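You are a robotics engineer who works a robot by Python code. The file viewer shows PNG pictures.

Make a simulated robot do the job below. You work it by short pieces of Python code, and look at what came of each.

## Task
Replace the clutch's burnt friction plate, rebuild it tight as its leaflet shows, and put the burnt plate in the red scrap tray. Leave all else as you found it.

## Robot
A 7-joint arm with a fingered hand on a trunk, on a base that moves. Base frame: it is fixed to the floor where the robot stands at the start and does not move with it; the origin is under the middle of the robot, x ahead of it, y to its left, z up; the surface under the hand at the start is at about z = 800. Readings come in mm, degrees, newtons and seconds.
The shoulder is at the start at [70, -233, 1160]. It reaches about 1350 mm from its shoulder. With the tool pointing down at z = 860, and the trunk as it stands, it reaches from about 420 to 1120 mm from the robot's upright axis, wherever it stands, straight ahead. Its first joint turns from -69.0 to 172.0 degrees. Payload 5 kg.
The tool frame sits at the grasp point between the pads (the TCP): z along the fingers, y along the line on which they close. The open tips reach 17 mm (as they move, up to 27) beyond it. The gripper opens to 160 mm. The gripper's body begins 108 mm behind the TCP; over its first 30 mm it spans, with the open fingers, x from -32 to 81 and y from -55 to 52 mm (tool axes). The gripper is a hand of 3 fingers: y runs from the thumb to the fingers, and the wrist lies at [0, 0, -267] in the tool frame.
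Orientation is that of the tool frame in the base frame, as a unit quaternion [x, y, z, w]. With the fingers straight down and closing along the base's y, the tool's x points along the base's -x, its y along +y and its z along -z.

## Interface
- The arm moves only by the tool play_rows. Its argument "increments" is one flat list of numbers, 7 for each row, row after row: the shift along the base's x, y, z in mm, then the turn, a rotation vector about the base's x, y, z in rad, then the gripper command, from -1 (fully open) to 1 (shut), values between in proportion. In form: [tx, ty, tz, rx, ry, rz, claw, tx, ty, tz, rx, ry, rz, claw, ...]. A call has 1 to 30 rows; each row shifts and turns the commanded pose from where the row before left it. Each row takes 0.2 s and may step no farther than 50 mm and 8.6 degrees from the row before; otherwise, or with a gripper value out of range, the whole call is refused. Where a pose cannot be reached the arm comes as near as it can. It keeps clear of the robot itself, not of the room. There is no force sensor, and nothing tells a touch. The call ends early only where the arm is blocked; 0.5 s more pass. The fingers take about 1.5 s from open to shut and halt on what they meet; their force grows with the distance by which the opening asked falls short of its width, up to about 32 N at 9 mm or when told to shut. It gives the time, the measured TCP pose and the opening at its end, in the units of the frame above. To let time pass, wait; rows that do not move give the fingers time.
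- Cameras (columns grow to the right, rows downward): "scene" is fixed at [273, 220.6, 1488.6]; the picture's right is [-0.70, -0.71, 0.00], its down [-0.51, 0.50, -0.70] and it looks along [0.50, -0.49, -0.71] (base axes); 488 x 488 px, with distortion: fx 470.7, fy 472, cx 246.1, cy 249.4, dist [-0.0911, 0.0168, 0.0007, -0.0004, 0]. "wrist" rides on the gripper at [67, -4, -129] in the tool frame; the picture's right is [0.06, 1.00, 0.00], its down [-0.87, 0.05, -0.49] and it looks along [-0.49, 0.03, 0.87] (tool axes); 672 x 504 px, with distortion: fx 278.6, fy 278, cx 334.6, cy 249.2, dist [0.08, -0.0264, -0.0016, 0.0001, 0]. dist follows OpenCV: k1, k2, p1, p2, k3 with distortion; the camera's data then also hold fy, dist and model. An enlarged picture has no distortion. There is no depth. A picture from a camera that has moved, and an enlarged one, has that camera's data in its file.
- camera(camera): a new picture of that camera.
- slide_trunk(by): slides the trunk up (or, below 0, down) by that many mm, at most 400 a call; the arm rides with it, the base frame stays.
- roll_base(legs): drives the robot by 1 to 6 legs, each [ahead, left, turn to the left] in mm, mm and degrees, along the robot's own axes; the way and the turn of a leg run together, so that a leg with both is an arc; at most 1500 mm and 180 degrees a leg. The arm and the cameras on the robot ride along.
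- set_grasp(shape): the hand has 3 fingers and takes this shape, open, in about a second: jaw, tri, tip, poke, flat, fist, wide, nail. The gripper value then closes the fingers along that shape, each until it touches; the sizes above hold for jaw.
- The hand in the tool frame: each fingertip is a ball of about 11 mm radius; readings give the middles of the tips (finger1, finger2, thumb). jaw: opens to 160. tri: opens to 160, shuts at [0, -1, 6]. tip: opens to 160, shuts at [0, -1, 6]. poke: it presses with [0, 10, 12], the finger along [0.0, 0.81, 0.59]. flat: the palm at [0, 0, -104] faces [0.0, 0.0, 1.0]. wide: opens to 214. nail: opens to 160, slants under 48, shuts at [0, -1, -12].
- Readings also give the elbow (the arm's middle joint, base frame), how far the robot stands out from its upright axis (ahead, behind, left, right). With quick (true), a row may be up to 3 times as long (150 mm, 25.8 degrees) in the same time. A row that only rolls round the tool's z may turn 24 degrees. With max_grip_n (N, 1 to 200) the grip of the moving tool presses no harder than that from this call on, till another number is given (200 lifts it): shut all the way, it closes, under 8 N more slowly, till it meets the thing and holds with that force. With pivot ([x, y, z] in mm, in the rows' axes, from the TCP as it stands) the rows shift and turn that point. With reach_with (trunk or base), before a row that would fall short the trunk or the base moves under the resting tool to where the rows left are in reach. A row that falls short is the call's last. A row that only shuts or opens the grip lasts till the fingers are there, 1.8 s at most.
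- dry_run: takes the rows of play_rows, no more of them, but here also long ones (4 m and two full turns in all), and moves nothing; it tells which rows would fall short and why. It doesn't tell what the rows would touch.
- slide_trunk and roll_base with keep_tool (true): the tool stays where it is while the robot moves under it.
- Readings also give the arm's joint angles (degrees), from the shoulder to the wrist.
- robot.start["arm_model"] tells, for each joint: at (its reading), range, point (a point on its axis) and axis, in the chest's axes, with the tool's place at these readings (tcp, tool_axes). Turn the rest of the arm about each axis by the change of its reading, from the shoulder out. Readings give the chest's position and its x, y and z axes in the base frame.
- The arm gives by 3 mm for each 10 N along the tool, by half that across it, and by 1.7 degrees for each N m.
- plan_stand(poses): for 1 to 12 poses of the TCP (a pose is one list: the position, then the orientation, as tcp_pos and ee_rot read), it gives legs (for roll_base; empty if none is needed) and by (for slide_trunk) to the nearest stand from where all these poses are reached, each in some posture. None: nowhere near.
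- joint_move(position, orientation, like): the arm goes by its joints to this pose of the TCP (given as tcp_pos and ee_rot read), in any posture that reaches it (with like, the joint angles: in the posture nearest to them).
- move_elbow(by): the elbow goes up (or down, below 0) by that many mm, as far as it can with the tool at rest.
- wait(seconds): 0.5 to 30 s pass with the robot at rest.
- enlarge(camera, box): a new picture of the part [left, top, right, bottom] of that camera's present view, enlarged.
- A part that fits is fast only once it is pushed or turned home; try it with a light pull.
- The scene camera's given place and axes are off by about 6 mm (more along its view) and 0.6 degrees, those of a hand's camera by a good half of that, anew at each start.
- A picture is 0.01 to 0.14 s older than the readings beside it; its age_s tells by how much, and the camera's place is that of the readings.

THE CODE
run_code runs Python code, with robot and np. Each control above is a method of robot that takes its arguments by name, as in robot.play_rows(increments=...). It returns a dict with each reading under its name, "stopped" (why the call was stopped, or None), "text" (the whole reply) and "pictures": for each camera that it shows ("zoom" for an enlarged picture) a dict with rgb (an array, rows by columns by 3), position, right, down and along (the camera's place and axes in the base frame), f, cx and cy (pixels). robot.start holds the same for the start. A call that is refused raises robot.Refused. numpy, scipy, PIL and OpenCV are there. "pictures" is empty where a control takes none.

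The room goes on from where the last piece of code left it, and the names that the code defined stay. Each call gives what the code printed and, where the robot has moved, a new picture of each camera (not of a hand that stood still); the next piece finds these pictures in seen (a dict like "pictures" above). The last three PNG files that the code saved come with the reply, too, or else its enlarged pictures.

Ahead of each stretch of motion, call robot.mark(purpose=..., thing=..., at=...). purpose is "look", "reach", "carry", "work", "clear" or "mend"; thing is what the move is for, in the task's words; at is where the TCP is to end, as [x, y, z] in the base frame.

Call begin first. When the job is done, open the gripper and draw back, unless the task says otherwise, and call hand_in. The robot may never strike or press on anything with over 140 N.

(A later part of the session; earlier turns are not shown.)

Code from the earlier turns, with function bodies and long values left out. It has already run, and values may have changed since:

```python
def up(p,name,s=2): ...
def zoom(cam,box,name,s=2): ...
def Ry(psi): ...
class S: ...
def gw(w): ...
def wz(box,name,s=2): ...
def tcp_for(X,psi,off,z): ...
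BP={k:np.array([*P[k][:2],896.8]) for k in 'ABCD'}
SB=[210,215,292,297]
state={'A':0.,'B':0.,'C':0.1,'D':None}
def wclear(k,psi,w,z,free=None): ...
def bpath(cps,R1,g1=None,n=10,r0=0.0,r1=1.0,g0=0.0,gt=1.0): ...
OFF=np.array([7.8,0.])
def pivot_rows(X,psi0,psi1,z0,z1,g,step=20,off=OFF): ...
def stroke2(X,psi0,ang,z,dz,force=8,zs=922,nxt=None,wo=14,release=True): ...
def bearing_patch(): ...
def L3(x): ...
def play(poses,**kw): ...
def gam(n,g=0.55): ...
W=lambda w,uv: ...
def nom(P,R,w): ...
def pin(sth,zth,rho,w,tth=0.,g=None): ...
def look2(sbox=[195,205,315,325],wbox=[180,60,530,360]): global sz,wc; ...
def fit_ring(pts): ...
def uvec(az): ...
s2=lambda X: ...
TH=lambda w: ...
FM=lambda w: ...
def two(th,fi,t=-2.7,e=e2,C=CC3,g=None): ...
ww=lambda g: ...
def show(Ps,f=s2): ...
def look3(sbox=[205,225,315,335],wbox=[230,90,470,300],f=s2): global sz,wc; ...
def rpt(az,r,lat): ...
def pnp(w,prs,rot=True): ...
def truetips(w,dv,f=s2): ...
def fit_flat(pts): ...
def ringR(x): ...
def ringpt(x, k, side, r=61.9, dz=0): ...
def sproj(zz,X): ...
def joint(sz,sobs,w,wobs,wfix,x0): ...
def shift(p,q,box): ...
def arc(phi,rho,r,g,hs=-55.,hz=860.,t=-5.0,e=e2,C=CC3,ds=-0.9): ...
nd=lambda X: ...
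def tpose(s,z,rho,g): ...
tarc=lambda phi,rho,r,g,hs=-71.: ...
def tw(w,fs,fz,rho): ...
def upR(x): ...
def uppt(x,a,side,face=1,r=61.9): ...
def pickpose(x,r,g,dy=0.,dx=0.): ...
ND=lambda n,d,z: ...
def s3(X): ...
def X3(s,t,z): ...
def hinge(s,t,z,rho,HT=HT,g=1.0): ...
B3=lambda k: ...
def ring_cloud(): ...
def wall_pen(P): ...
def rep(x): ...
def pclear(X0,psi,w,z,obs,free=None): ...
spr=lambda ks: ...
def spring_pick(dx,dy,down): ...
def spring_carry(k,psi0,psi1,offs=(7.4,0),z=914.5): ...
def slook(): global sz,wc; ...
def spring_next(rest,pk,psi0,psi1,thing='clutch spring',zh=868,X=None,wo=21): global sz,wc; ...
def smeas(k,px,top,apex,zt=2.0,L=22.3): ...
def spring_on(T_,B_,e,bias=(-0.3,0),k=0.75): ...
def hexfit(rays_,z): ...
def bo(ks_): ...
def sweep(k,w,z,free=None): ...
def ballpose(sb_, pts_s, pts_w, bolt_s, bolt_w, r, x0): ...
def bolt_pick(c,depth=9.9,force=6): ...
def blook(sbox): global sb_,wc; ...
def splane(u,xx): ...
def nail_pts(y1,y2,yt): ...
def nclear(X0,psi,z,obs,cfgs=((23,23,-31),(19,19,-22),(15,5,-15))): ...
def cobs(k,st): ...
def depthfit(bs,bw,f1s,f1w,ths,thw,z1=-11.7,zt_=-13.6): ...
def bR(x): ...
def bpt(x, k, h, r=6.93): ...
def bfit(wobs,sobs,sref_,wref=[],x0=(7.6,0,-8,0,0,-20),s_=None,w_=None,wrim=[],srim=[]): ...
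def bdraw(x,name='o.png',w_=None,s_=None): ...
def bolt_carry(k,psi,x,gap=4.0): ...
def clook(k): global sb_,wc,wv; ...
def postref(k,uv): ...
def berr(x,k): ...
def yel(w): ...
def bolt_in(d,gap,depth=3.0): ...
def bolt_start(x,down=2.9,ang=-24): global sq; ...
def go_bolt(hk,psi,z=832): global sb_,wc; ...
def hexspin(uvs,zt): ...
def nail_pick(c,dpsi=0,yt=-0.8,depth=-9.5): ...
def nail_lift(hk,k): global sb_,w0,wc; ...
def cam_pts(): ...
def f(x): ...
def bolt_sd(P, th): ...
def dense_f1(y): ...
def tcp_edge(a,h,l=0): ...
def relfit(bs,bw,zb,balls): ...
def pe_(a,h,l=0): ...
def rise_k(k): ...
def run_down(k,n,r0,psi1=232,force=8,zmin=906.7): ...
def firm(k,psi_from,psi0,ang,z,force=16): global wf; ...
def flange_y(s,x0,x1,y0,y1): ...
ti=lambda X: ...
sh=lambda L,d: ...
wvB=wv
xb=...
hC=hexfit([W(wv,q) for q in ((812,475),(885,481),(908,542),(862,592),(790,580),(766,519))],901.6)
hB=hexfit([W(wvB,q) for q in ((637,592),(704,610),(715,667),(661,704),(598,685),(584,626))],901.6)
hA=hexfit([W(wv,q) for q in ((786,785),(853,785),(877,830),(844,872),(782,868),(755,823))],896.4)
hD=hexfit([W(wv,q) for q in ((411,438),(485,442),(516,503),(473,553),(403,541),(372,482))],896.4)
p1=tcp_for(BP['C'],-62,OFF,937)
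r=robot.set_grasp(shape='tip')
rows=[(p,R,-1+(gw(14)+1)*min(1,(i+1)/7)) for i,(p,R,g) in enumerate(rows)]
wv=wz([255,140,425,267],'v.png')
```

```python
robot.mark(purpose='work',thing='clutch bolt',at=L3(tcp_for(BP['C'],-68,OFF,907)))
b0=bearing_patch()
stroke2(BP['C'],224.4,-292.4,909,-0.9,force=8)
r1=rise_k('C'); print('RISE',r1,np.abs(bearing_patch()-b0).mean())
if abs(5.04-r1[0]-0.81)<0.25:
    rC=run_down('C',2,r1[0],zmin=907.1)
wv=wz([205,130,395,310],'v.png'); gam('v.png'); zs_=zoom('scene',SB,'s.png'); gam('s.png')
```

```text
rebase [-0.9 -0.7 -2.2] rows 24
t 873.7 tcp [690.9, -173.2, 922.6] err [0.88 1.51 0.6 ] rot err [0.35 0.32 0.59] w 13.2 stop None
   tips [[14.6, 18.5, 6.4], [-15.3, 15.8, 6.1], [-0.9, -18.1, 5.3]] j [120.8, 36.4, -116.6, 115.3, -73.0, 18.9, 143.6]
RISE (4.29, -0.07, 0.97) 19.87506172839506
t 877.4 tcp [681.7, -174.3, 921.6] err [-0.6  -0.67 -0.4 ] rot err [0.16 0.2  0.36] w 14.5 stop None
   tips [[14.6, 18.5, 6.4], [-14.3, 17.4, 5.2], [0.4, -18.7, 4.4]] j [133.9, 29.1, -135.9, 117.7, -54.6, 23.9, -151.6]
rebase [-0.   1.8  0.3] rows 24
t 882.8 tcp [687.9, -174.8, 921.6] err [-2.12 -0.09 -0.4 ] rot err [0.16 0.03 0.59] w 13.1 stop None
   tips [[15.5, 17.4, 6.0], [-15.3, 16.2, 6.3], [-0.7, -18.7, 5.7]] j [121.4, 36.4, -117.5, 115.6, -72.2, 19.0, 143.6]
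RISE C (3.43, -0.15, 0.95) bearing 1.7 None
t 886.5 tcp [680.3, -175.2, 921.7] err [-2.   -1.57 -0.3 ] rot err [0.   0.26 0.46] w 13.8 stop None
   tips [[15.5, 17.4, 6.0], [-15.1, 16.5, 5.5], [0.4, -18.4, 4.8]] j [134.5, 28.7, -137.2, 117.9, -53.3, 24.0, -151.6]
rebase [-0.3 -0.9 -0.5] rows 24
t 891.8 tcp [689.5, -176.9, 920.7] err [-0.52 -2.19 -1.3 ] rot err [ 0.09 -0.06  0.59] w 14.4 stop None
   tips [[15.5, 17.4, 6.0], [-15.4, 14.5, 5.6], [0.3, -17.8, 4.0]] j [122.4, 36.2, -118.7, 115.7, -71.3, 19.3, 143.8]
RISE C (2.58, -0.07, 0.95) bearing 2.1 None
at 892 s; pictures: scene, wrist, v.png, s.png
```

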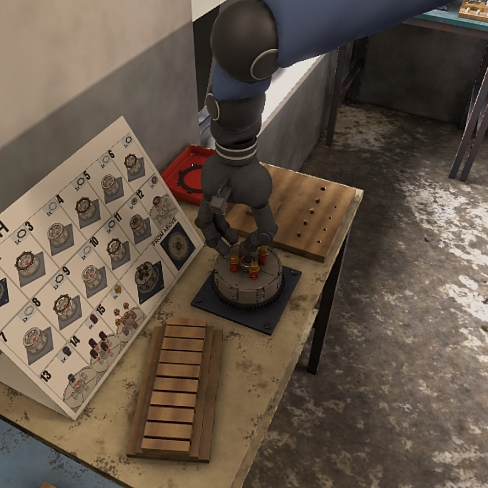

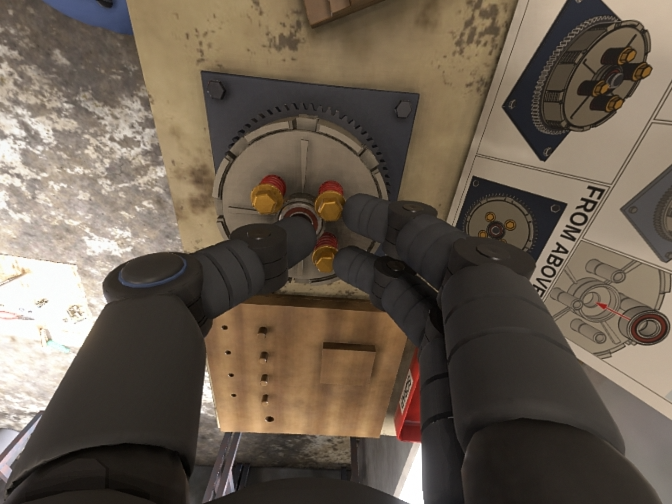

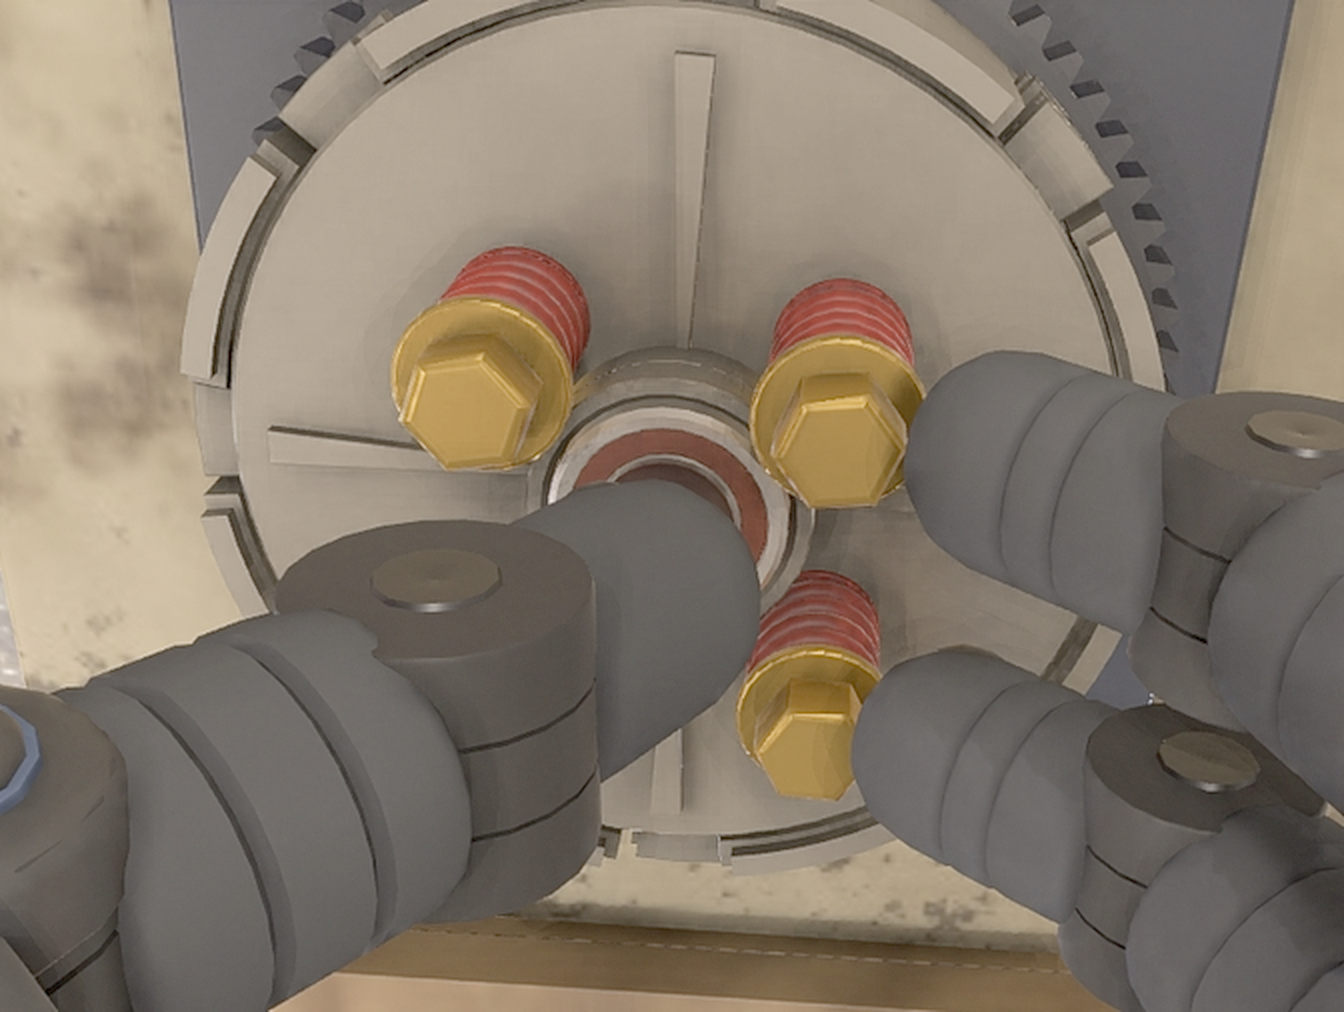

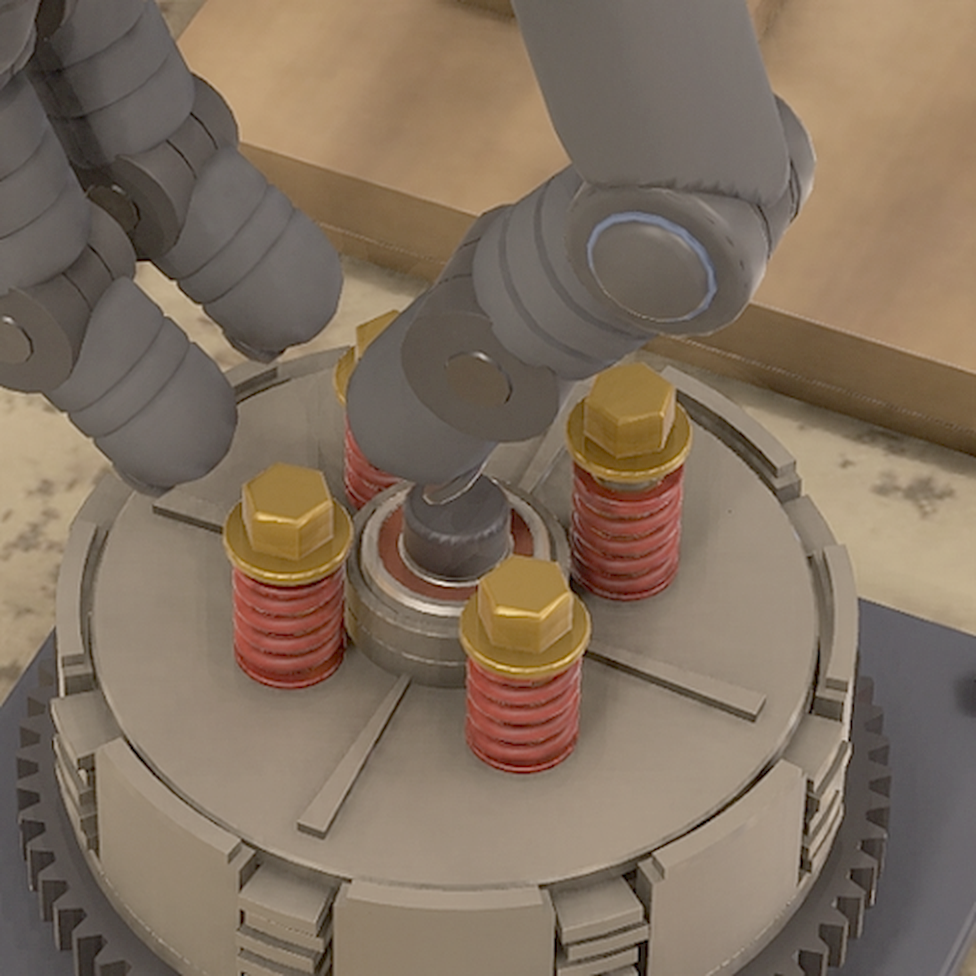

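```python
hD=hexfit([W(wv,q) for q in ((415,366),(483,352),(530,404),(510,465),(446,470),(399,420))],896.4); print('D',hD)
rC=run_down('C',3,2.58,psi1=234,force=10,zmin=907.0)
wv=wz([205,130,395,310],'v.png'); gam('v.png'); zs_=zoom('scene',SB,'s.png'); gam('s.png')
```

```text
D (array([ 650.47, -181.27,  896.4 ]), np.float64(33.30910956974505), np.float64(6.840192022681477))
t 895.3 tcp [683.5, -174.8, 921.1] err [ 0.99 -1.01 -0.9 ] rot err [0.31 0.16 0.77] w 14.0 stop None
   tips [[15.5, 17.4, 6.0], [-15.2, 17.5, 6.1], [0.2, -19.9, 5.6]] j [135.7, 27.7, -139.1, 117.9, -51.1, 24.5, -153.4]
rebase [ 1.4 -0.5 -0.3] rows 25
t 901.5 tcp [688.9, -176.0, 921.6] err [-1.12 -1.29 -0.4 ] rot err [ 0.19 -0.13  0.33] w 14.1 stop None
   tips [[14.3, 17.7, 6.8], [-14.6, 16.0, 6.2], [0.2, -19.9, 5.6]] j [120.8, 36.7, -116.6, 115.7, -72.9, 18.5, 143.8]
RISE C (1.72, 0.0, 0.97) bearing 1.7 None
t 905.2 tcp [681.5, -171.8, 922.1] err [-0.8   1.83  0.1 ] rot err [0.21 0.1  0.46] w 14.2 stop None
   tips [[14.3, 17.7, 6.8], [-14.8, 17.3, 5.9], [0.2, -19.9, 5.6]] j [134.0, 29.3, -135.9, 117.8, -54.6, 23.7, -151.8]
rebase [-0.7  1.3  0.7] rows 24
t 911.1 tcp [688.6, -175.4, 922.0] err [-1.42 -0.69  0.  ] rot err [0.22 0.13 0.27] w 14.2 stop None
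   tips [[15.3, 17.7, 5.3], [-15.2, 17.8, 5.9], [0.2, -19.9, 5.6]] j [121.5, 36.5, -117.7, 115.7, -72.0, 18.9, 143.9]
RISE C (0.97, -0.07, 0.96) bearing 1.4 None
t 914.6 tcp [681.9, -174.0, 922.6] err [-0.4  -0.37  0.6 ] rot err [-0.   -0.    0.46] w 14.2 stop None
   tips [[15.3, 17.7, 5.3], [-15.2, 17.8, 5.9], [0.2, -19.9, 5.6]] j [134.8, 28.6, -137.3, 117.9, -53.2, 24.0, -151.4]
rebase [-0.7 -1.8 -0. ] rows 24
t 920.4 tcp [689.1, -175.2, 922.1] err [-0.92 -0.49  0.1 ] rot err [0.32 0.06 0.75] w 14.3 stop None
   tips [[15.3, 17.7, 5.3], [-15.2, 17.8, 5.9], [0.2, -19.9, 5.6]] j [122.4, 36.2, -118.7, 115.7, -71.1, 19.4, 143.7]
RISE C (0.11, 0.0, 0.96) bearing 1.5 None
at 920 s; pictures: scene, wrist, v.png, s.png
```

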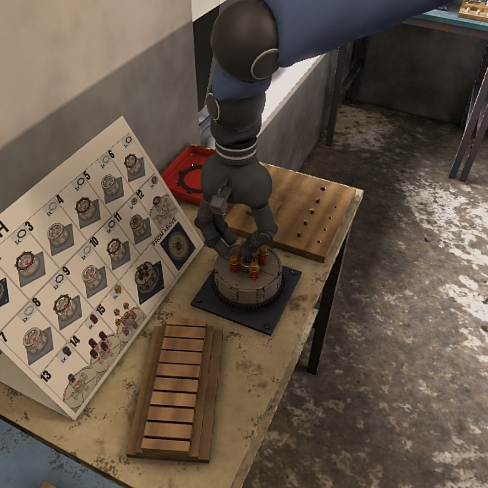

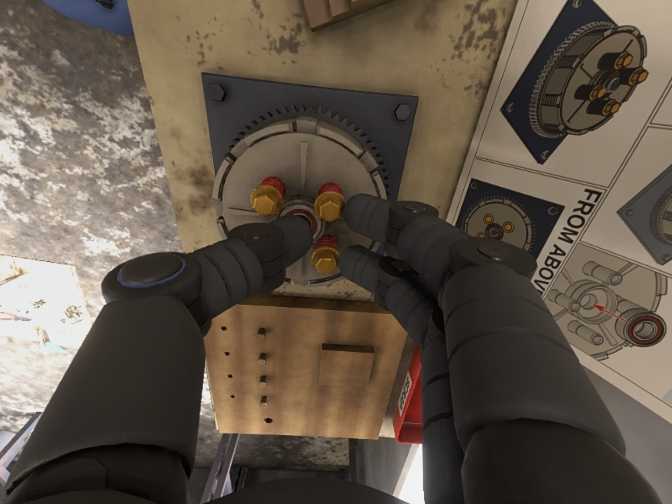

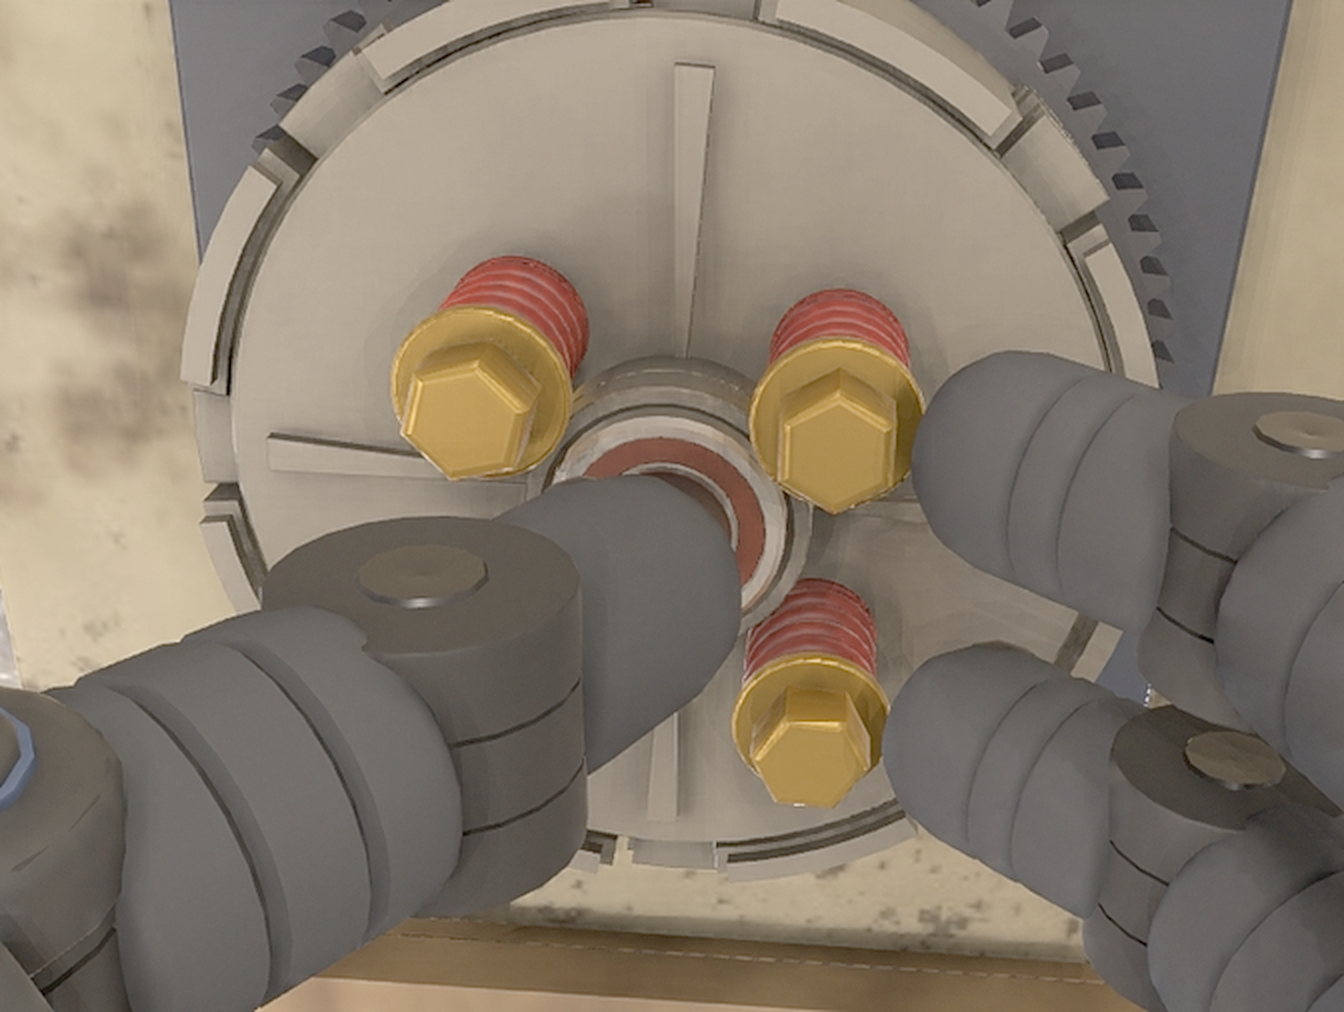

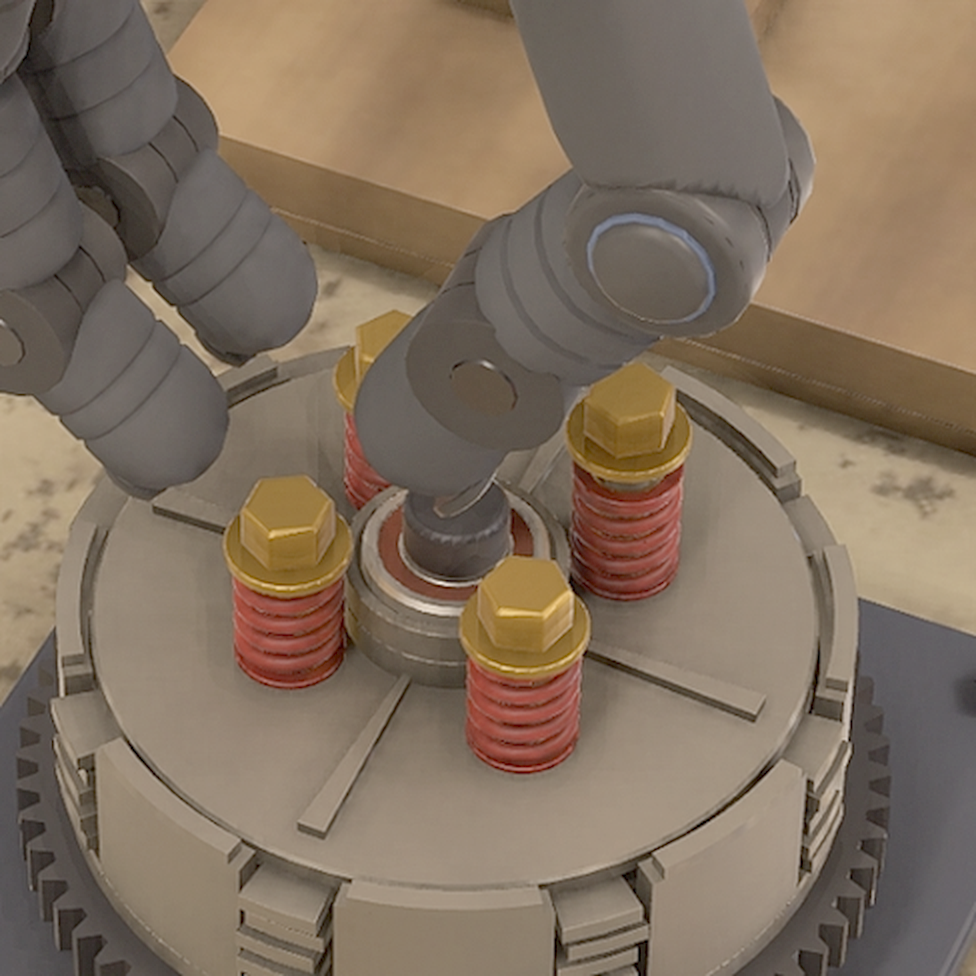

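```python
hC=hexfit([W(wv,q) for q in ((839,393),(893,425),(892,486),(835,514),(781,483),(783,423))],896.5); print('C',hC)
hD=hexfit([W(wv,q) for q in ((415,380),(478,360),(530,408),(517,467),(451,480),(400,432))],896.4); print('D',hD)
robot.mark(purpose='work',thing='clutch bolt',at=L3(tcp_for(BP['C'],-14,OFF,904.5)))
firm('C',-68,94,-108,904.5)
wv=wz([235,130,425,290],'v.png'); gam('v.png')
```

```text
C (array([ 686.6 , -169.03,  896.5 ]), np.float64(54.34211813432914), np.float64(6.658719232037555))
D (array([ 650.74, -182.63,  896.4 ]), np.float64(38.35749725731739), np.float64(6.817488815071138))
t 922.6 tcp [686.0, -161.0, 921.8] err [-0.55 -1.3   0.8 ] rot err [0.07 0.25 0.78] w 14.6 stop None
   tips [[15.3, 17.7, 5.3], [-15.2, 17.8, 5.9], [0.2, -19.9, 5.6]] j [128.2, 31.6, -127.3, 116.4, -62.6, 22.0, -15.1]
t 926.1 tcp [693.1, -169.9, 906.6] err [-1.57 -0.53  2.1 ] rot err [ 0.11 -0.01  0.22] w 0.1 stop None
   tips [[15.1, 11.4, 6.6], [-15.2, 6.3, 4.8], [-0.1, -10.6, 4.2]] j [119.6, 36.0, -116.9, 115.0, -72.3, 17.4, 90.2]
t 928.0 tcp [693.8, -169.6, 921.7] err [-0.87 -0.23 -0.3 ] rot err [0.   0.   0.45] w 16.1 stop None
   tips [[14.5, 17.5, 5.5], [-14.8, 18.4, 5.9], [-0.1, -19.8, 4.9]] j [121.9, 35.5, -118.2, 115.0, -71.5, 19.3, 90.0]
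at 928 s; pictures: scene, wrist, f.png, v.png
```

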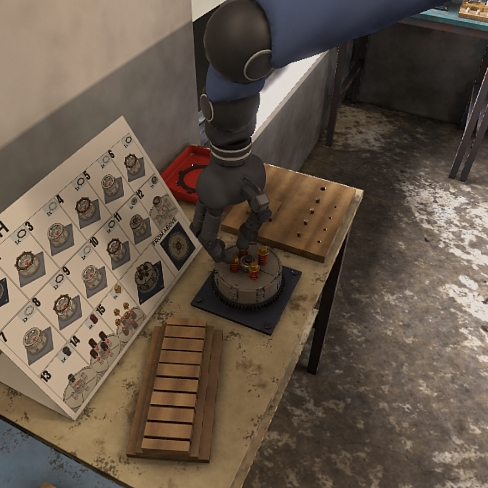

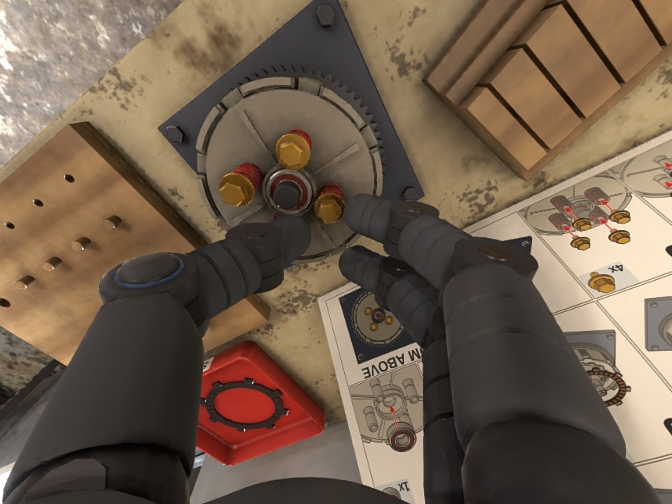

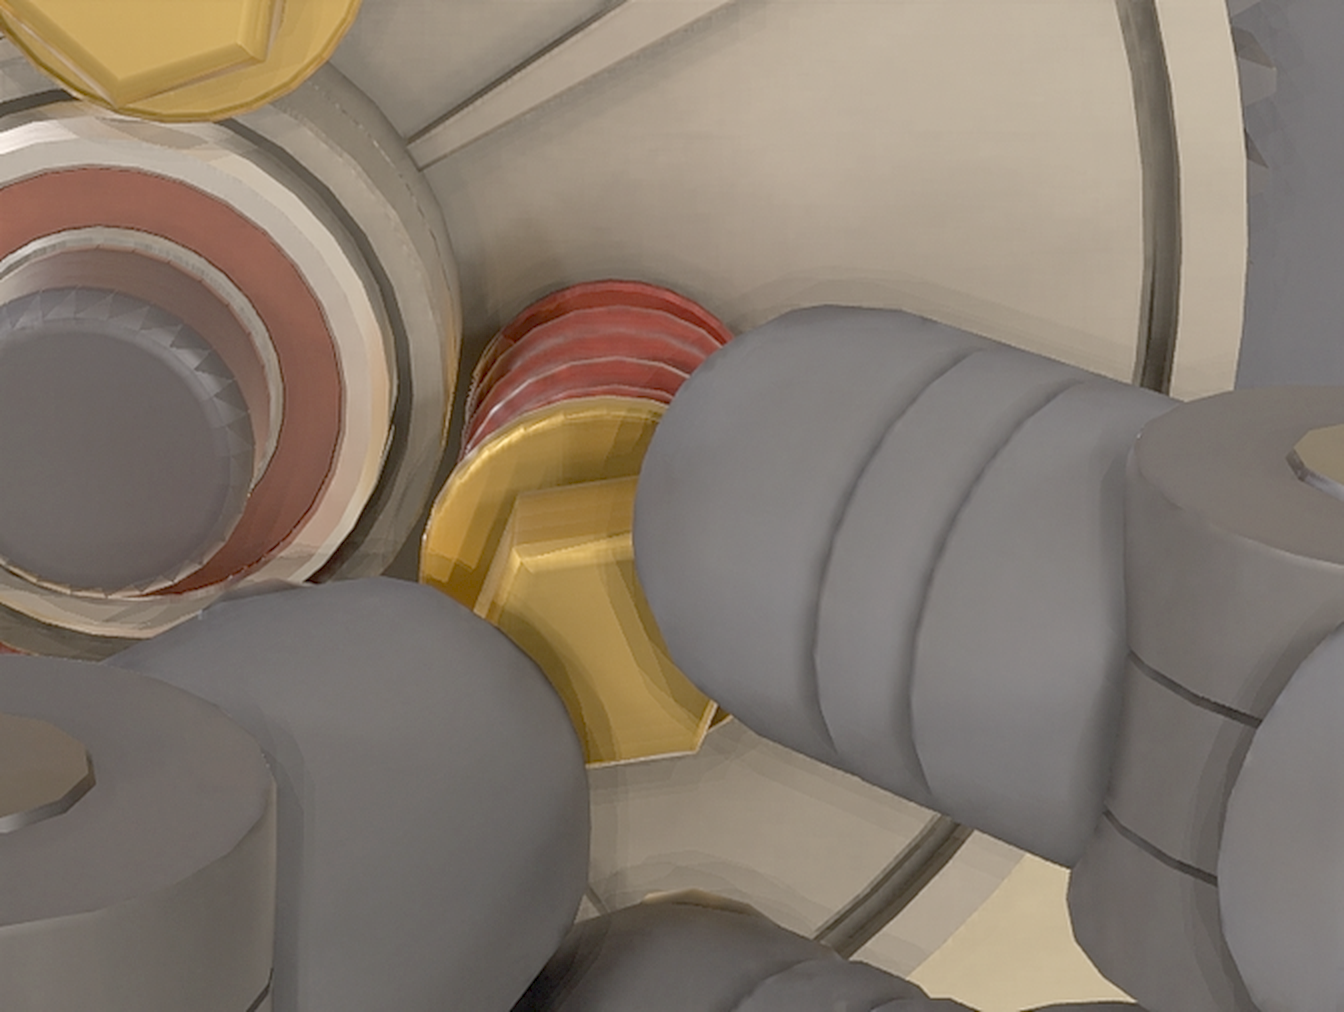

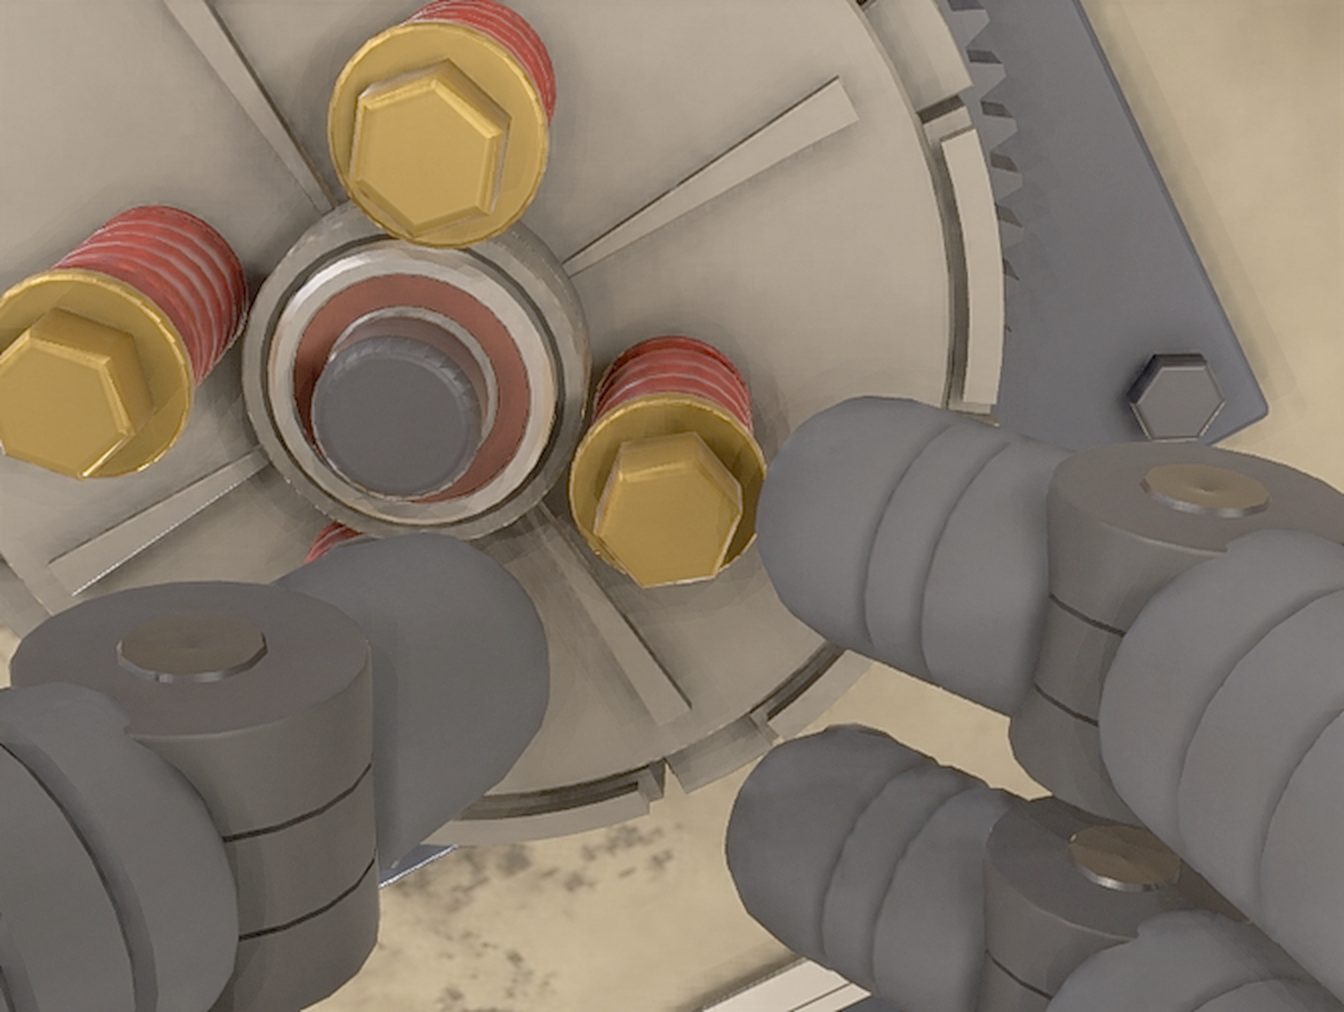

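```python
import inspect
print(state)
print(hexfit([W(wv,q) for q in [(619,468),(692,456),(742,511),(716,578),(643,588),(594,532)]],896.4))
print(S.p, S.g)
```

```text
{'A': 0, 'B': 5.0, 'C': 0, 'D': 0}
(array([ 687.93, -168.61,  896.4 ]), np.float64(29.200637825258465), np.float64(6.949179440929946))
[ 694.67 -169.37  922.  ] 0.825
at 928 s; pictures: none, as the robot has not moved
```

```python
robot.mark(purpose='work',thing='bolt C (tighten)',at=[float(v) for v in tcp_for(BP['C'],0,OFF,904.5)])
firm('C',-14,59.8,-62,904.5)
print(S.last['stopped'],S.p)
wv=wz([275,165,395,255],'g.png'); gam('g.png')
```

```text
t 929.6 tcp [688.4, -162.1, 921.4] err [-2.62 -1.36  0.4 ] rot err [0.04 0.16 0.2 ] w 15.0 stop None
   tips [[14.5, 17.5, 5.5], [-14.8, 18.4, 5.9], [0.0, -19.9, 4.8]] j [125.3, 33.1, -123.2, 115.8, -66.6, 20.8, 18.4]
t 932.7 tcp [697.4, -166.3, 907.8] err [2.51 1.48 3.3 ] rot err [-0.35 -0.22  0.48] w 0.4 stop None
   tips [[15.3, 12.2, 5.7], [-15.0, 4.8, 4.1], [0.4, -7.5, 2.9]] j [121.2, 34.7, -119.2, 114.8, -70.4, 18.1, 78.7]
t 934.0 tcp [694.5, -167.5, 919.9] err [-0.39  0.28 -2.1 ] rot err [-0.23  0.    0.48] w 14.7 stop None
   tips [[15.1, 18.3, 5.7], [-14.9, 16.8, 5.9], [0.1, -19.5, 4.7]] j [121.9, 34.9, -118.6, 114.8, -71.2, 19.3, 78.4]
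None [ 694.89 -167.78  922.  ]
at 934 s; pictures: scene, wrist, f.png, g.png
```

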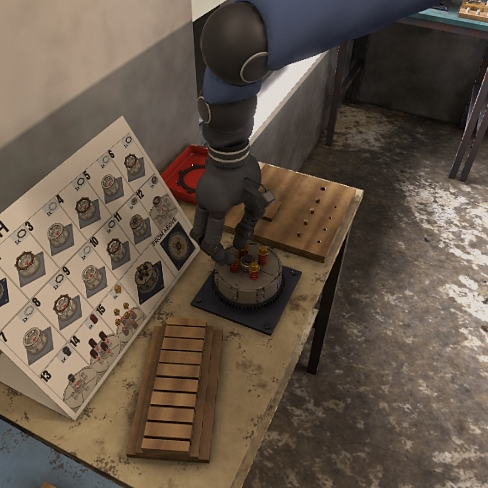

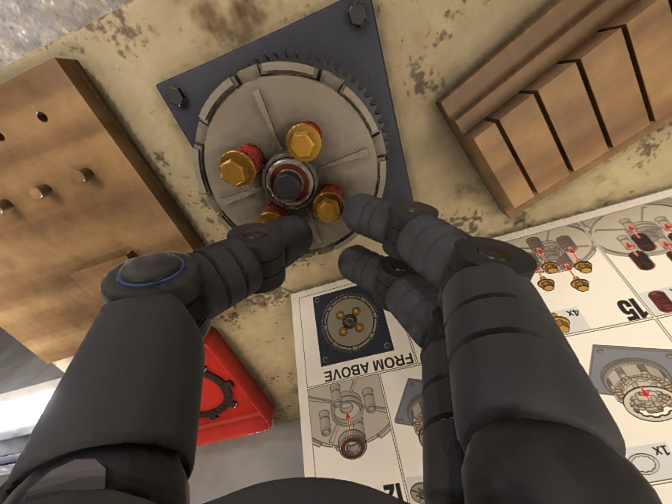

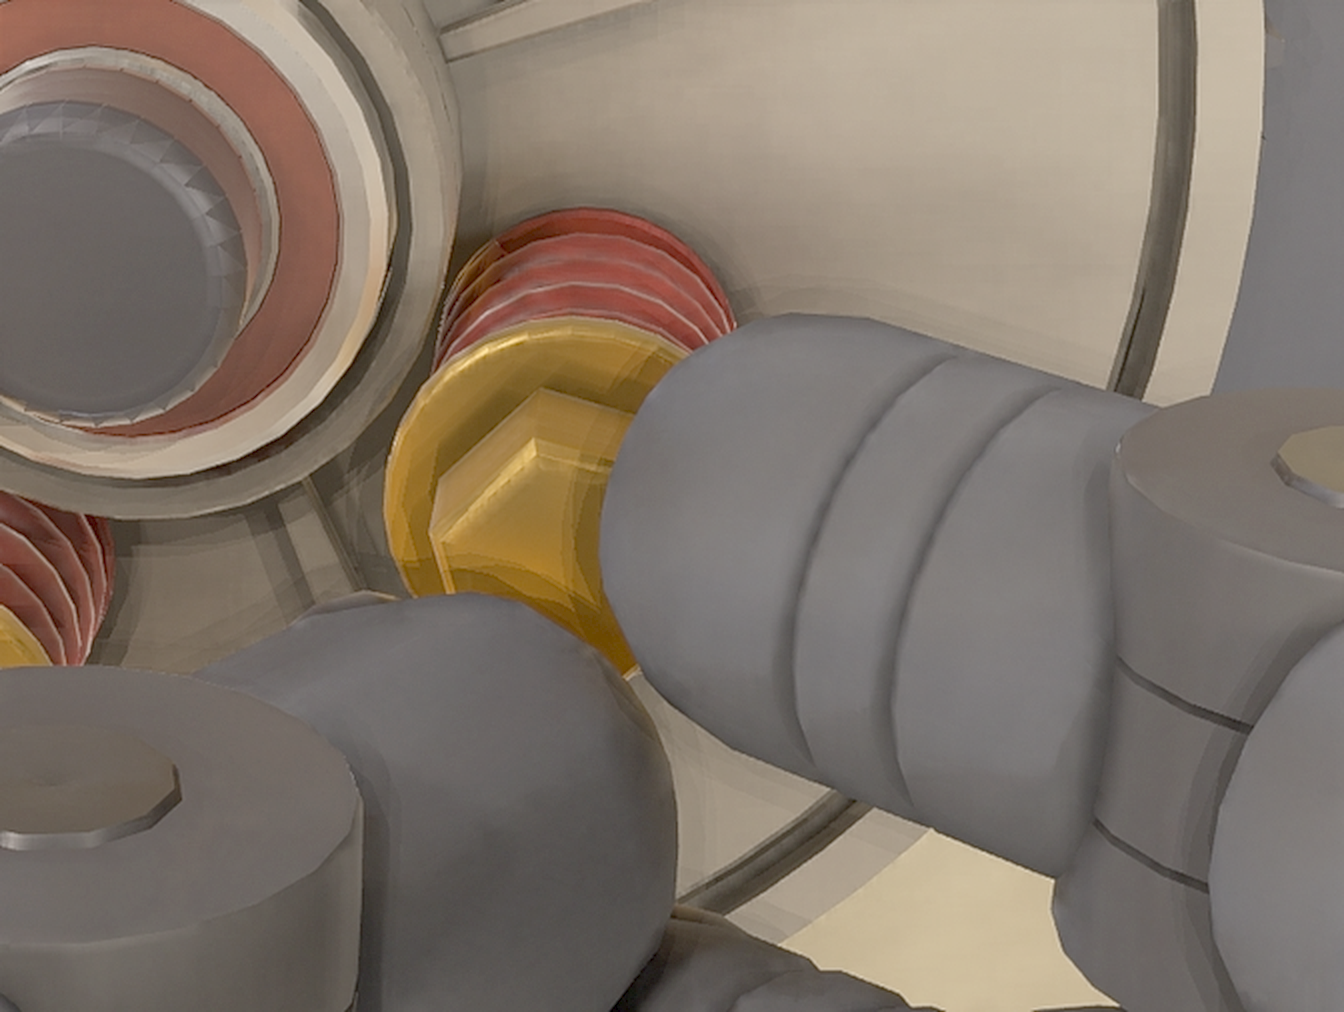

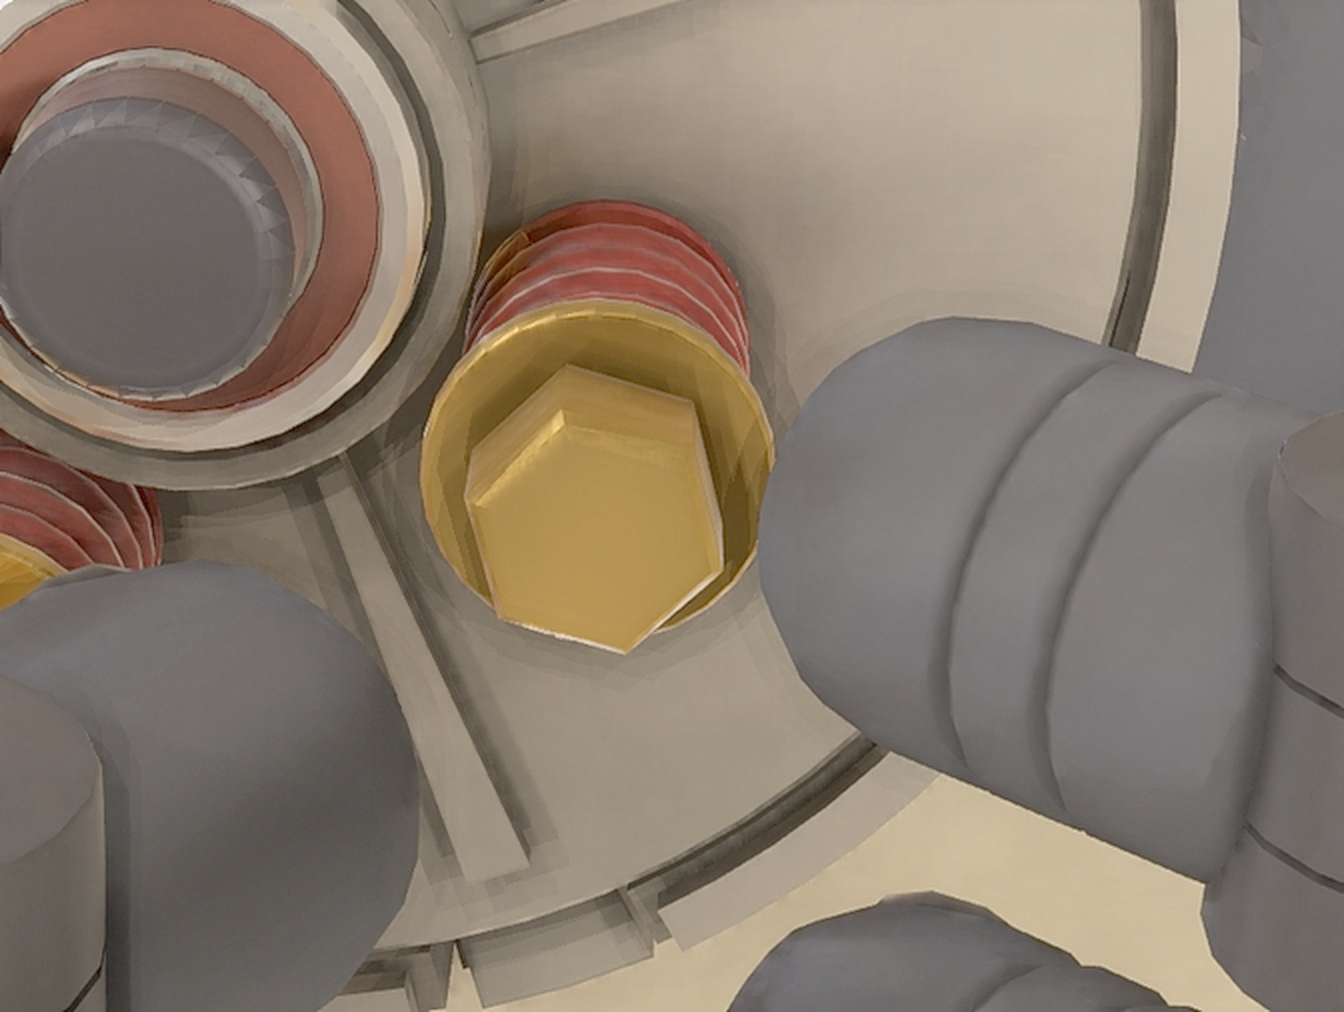

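```python
print(hexfit([W(wv,q) for q in [(562,413),(692,446),(721,570),(626,652),(499,615),(471,503)]],896.4))
wv2=wz([205,110,365,230],'h.png'); gam('h.png')
```

```text
(array([ 688.64, -168.43,  896.4 ]), np.float64(15.014681014594698), np.float64(6.803289286842745))
at 934 s; pictures: h.png
```

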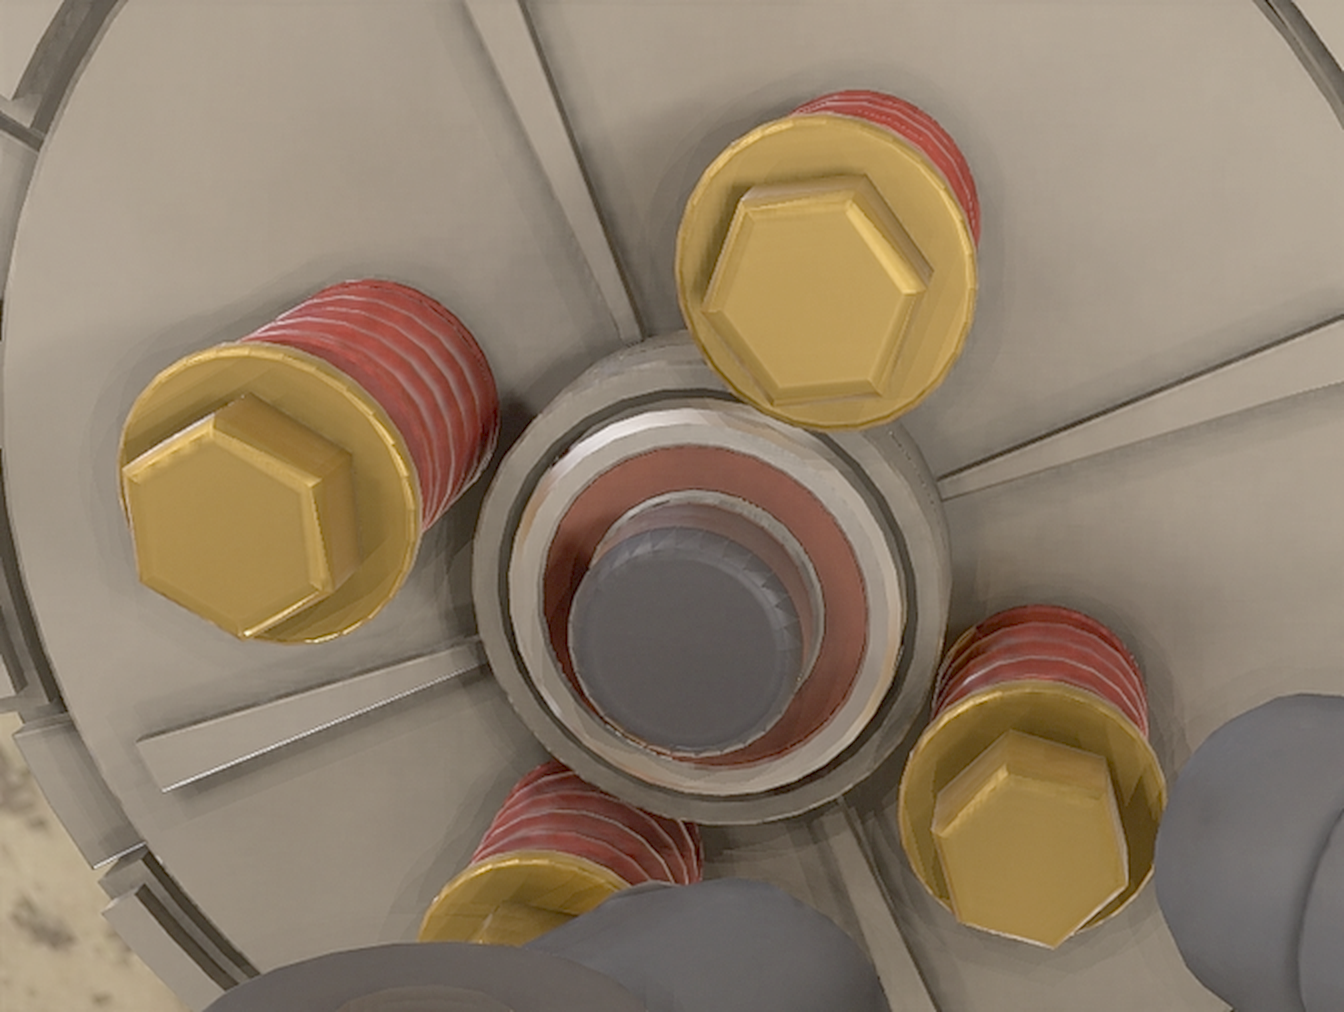

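```python
print('B',hexfit([W(wv2,q) for q in [(214,424),(315,483),(326,591),(244,637),(141,580),(125,470)]],901.4))
print('D',hexfit([W(wv2,q) for q in [(748,204),(850,198),(917,290),(877,390),(777,396),(708,305)]],896.4))
for z in (909,907,):
    print('z',z)
    for psi in range(-70,241,15):
        print(psi, wclear('B',psi,10,z), wclear('B',psi,14,z))
```

```text
B (array([ 666.52, -218.24,  901.4 ]), np.float64(58.52119630776519), np.float64(6.62363128163764))
D (array([ 652.61, -182.26,  896.4 ]), np.float64(36.19635646044773), np.float64(6.382811139534457))
z 909
-70 {} {}
-55 {} {}
-40 {'f2n': 0.8} {'f2n': 0.1}
-25 {'f2': -0.8, 'f2n': -1.1} {'f2': -1.4, 'f2n': -2.3}
-10 {'f2': -1.5, 'f2n': -3.1} {'f2': -1.5, 'f2n': -2.6}
5 {'f2': 0.7} {}
20 {} {}
35 {} {}
50 {'f2n': 0.7} {'f2n': -0.2}
65 {'f2': -1.0, 'f2n': -1.1} {'f2': -1.5, 'f2n': -2.0}
80 {'f2': -1.8, 'f2n': -3.4, 'thn': 0.3} {'f2': -1.8, 'f2n': -3.0, 'thn': -0.3}
95 {'f2': 0.3} {'f2': 0.7}
110 {} {}
125 {} {}
140 {} {}
155 {} {}
170 {'thn': -0.0} {'thn': -0.3}
185 {} {}
200 {} {}
215 {} {}
230 {} {}
z 907
-70 {'f1n': 0.7} {'f1n': 0.7}
-55 {'f1n': 0.4} {'f1n': 0.3}
-40 {'f2': 0.9, 'f2n': 0.3} {'f1n': 0.3, 'f2': -0.4, 'f2n': -1.4}
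-25 {'f2': -2.0, 'f2n': -2.5} {'f1n': 0.7, 'f2': -2.7, 'f2n': -3.1}
-10 {'f2': -2.6, 'f2n': -2.6} {'f2': -2.6, 'f2n': -1.4}
5 {'f2': -0.4, 'f2n': 0.7} {'f2': 0.3, 'f2n': 0.5}
20 {'f2n': 0.3} {'f2n': 0.3}
35 {'f2n': 0.3} {'f2n': 0.3}
50 {'f2': 0.9, 'f2n': 0.2} {'f2': -0.4, 'f2n': -1.4}
65 {'f2': -2.0, 'f2n': -2.3} {'f2': -2.8, 'f2n': -3.1}
80 {'f2': -2.6, 'f2n': -3.0, 'thn': 0.1} {'f2': -2.7, 'f2n': -1.7, 'thn': -1.2}
95 {'f2': -0.4} {'f2': -0.0, 'th': 0.8}
110 {} {'thn': 0.8}
125 {} {}
140 {} {}
155 {} {}
170 {'thn': -0.0} {'thn': -1.5}
185 {} {'th': 0.6, 'thn': 0.6}
200 {} {'thn': 0.4}
215 {} {}
230 {} {}
at 934 s; pictures: none, as the robot has not moved
```

```python
def transit(k0,k1,psi0,psi1,z0=922,z1=922,zb=3,w=14,step=23.0,nmin=4):
    ang=psi1-psi0; n=max(nmin,int(np.ceil(abs(ang)/step))+1)
    wts=np.ones(n); wts[0]=wts[-1]=0.5; t=np.cumsum(wts)/wts.sum()
    X0=np.array(BP[k0],float);X1=np.array(BP[k1],float)
    return [(tcp_for(X0+(X1-X0)*ti,psi0+ang*ti,OFF,z0+(z1-z0)*ti+zb*np.sin(np.pi*ti)),Ry(psi0+ang*ti),gw(w)) for ti in t]
b0=bearing_patch()
robot.mark(purpose='reach',thing='bolt B',at=[float(v) for v in tcp_for(BP['B'],209,OFF,922)])
play(transit('C','B',-2.2,209.1,922,923),quick=True)
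robot.mark(purpose='work',thing='bolt B (screw in)',at=[float(v) for v in tcp_for(BP['B'],-68,OFF,908)])
stroke2(BP['B'],209.1,-68-209.1,909,-0.9,force=8)
print(rise_k('B'),S.last['stopped'])
wv=wz([205,130,395,310],'g.png'); gam('g.png')
```

```text
t 936.8 tcp [657.8, -220.0, 920.8] err [-0.52  0.31 -2.2 ] rot err [-0.03  0.11  0.56] w 14.3 stop None
   tips [[15.1, 18.3, 5.7], [-14.9, 16.8, 5.9], [0.1, -19.5, 4.7]] j [131.4, 37.6, -130.7, 121.0, -62.9, 20.6, -132.6]
rebase [ 1.1  1.2 -2. ] rows 23
t 942.3 tcp [668.8, -223.6, 923.0] err [0.75 0.15 1.  ] rot err [-0.03  0.16  0.75] w 13.9 stop None
   tips [[15.1, 18.3, 5.7], [-14.6, 16.0, 6.1], [0.1, -19.5, 4.7]] j [123.2, 41.8, -118.7, 118.9, -73.7, 18.4, 141.0]
(4.18, 0.15, 0.96) None
at 942 s; pictures: scene, wrist, g.png
```

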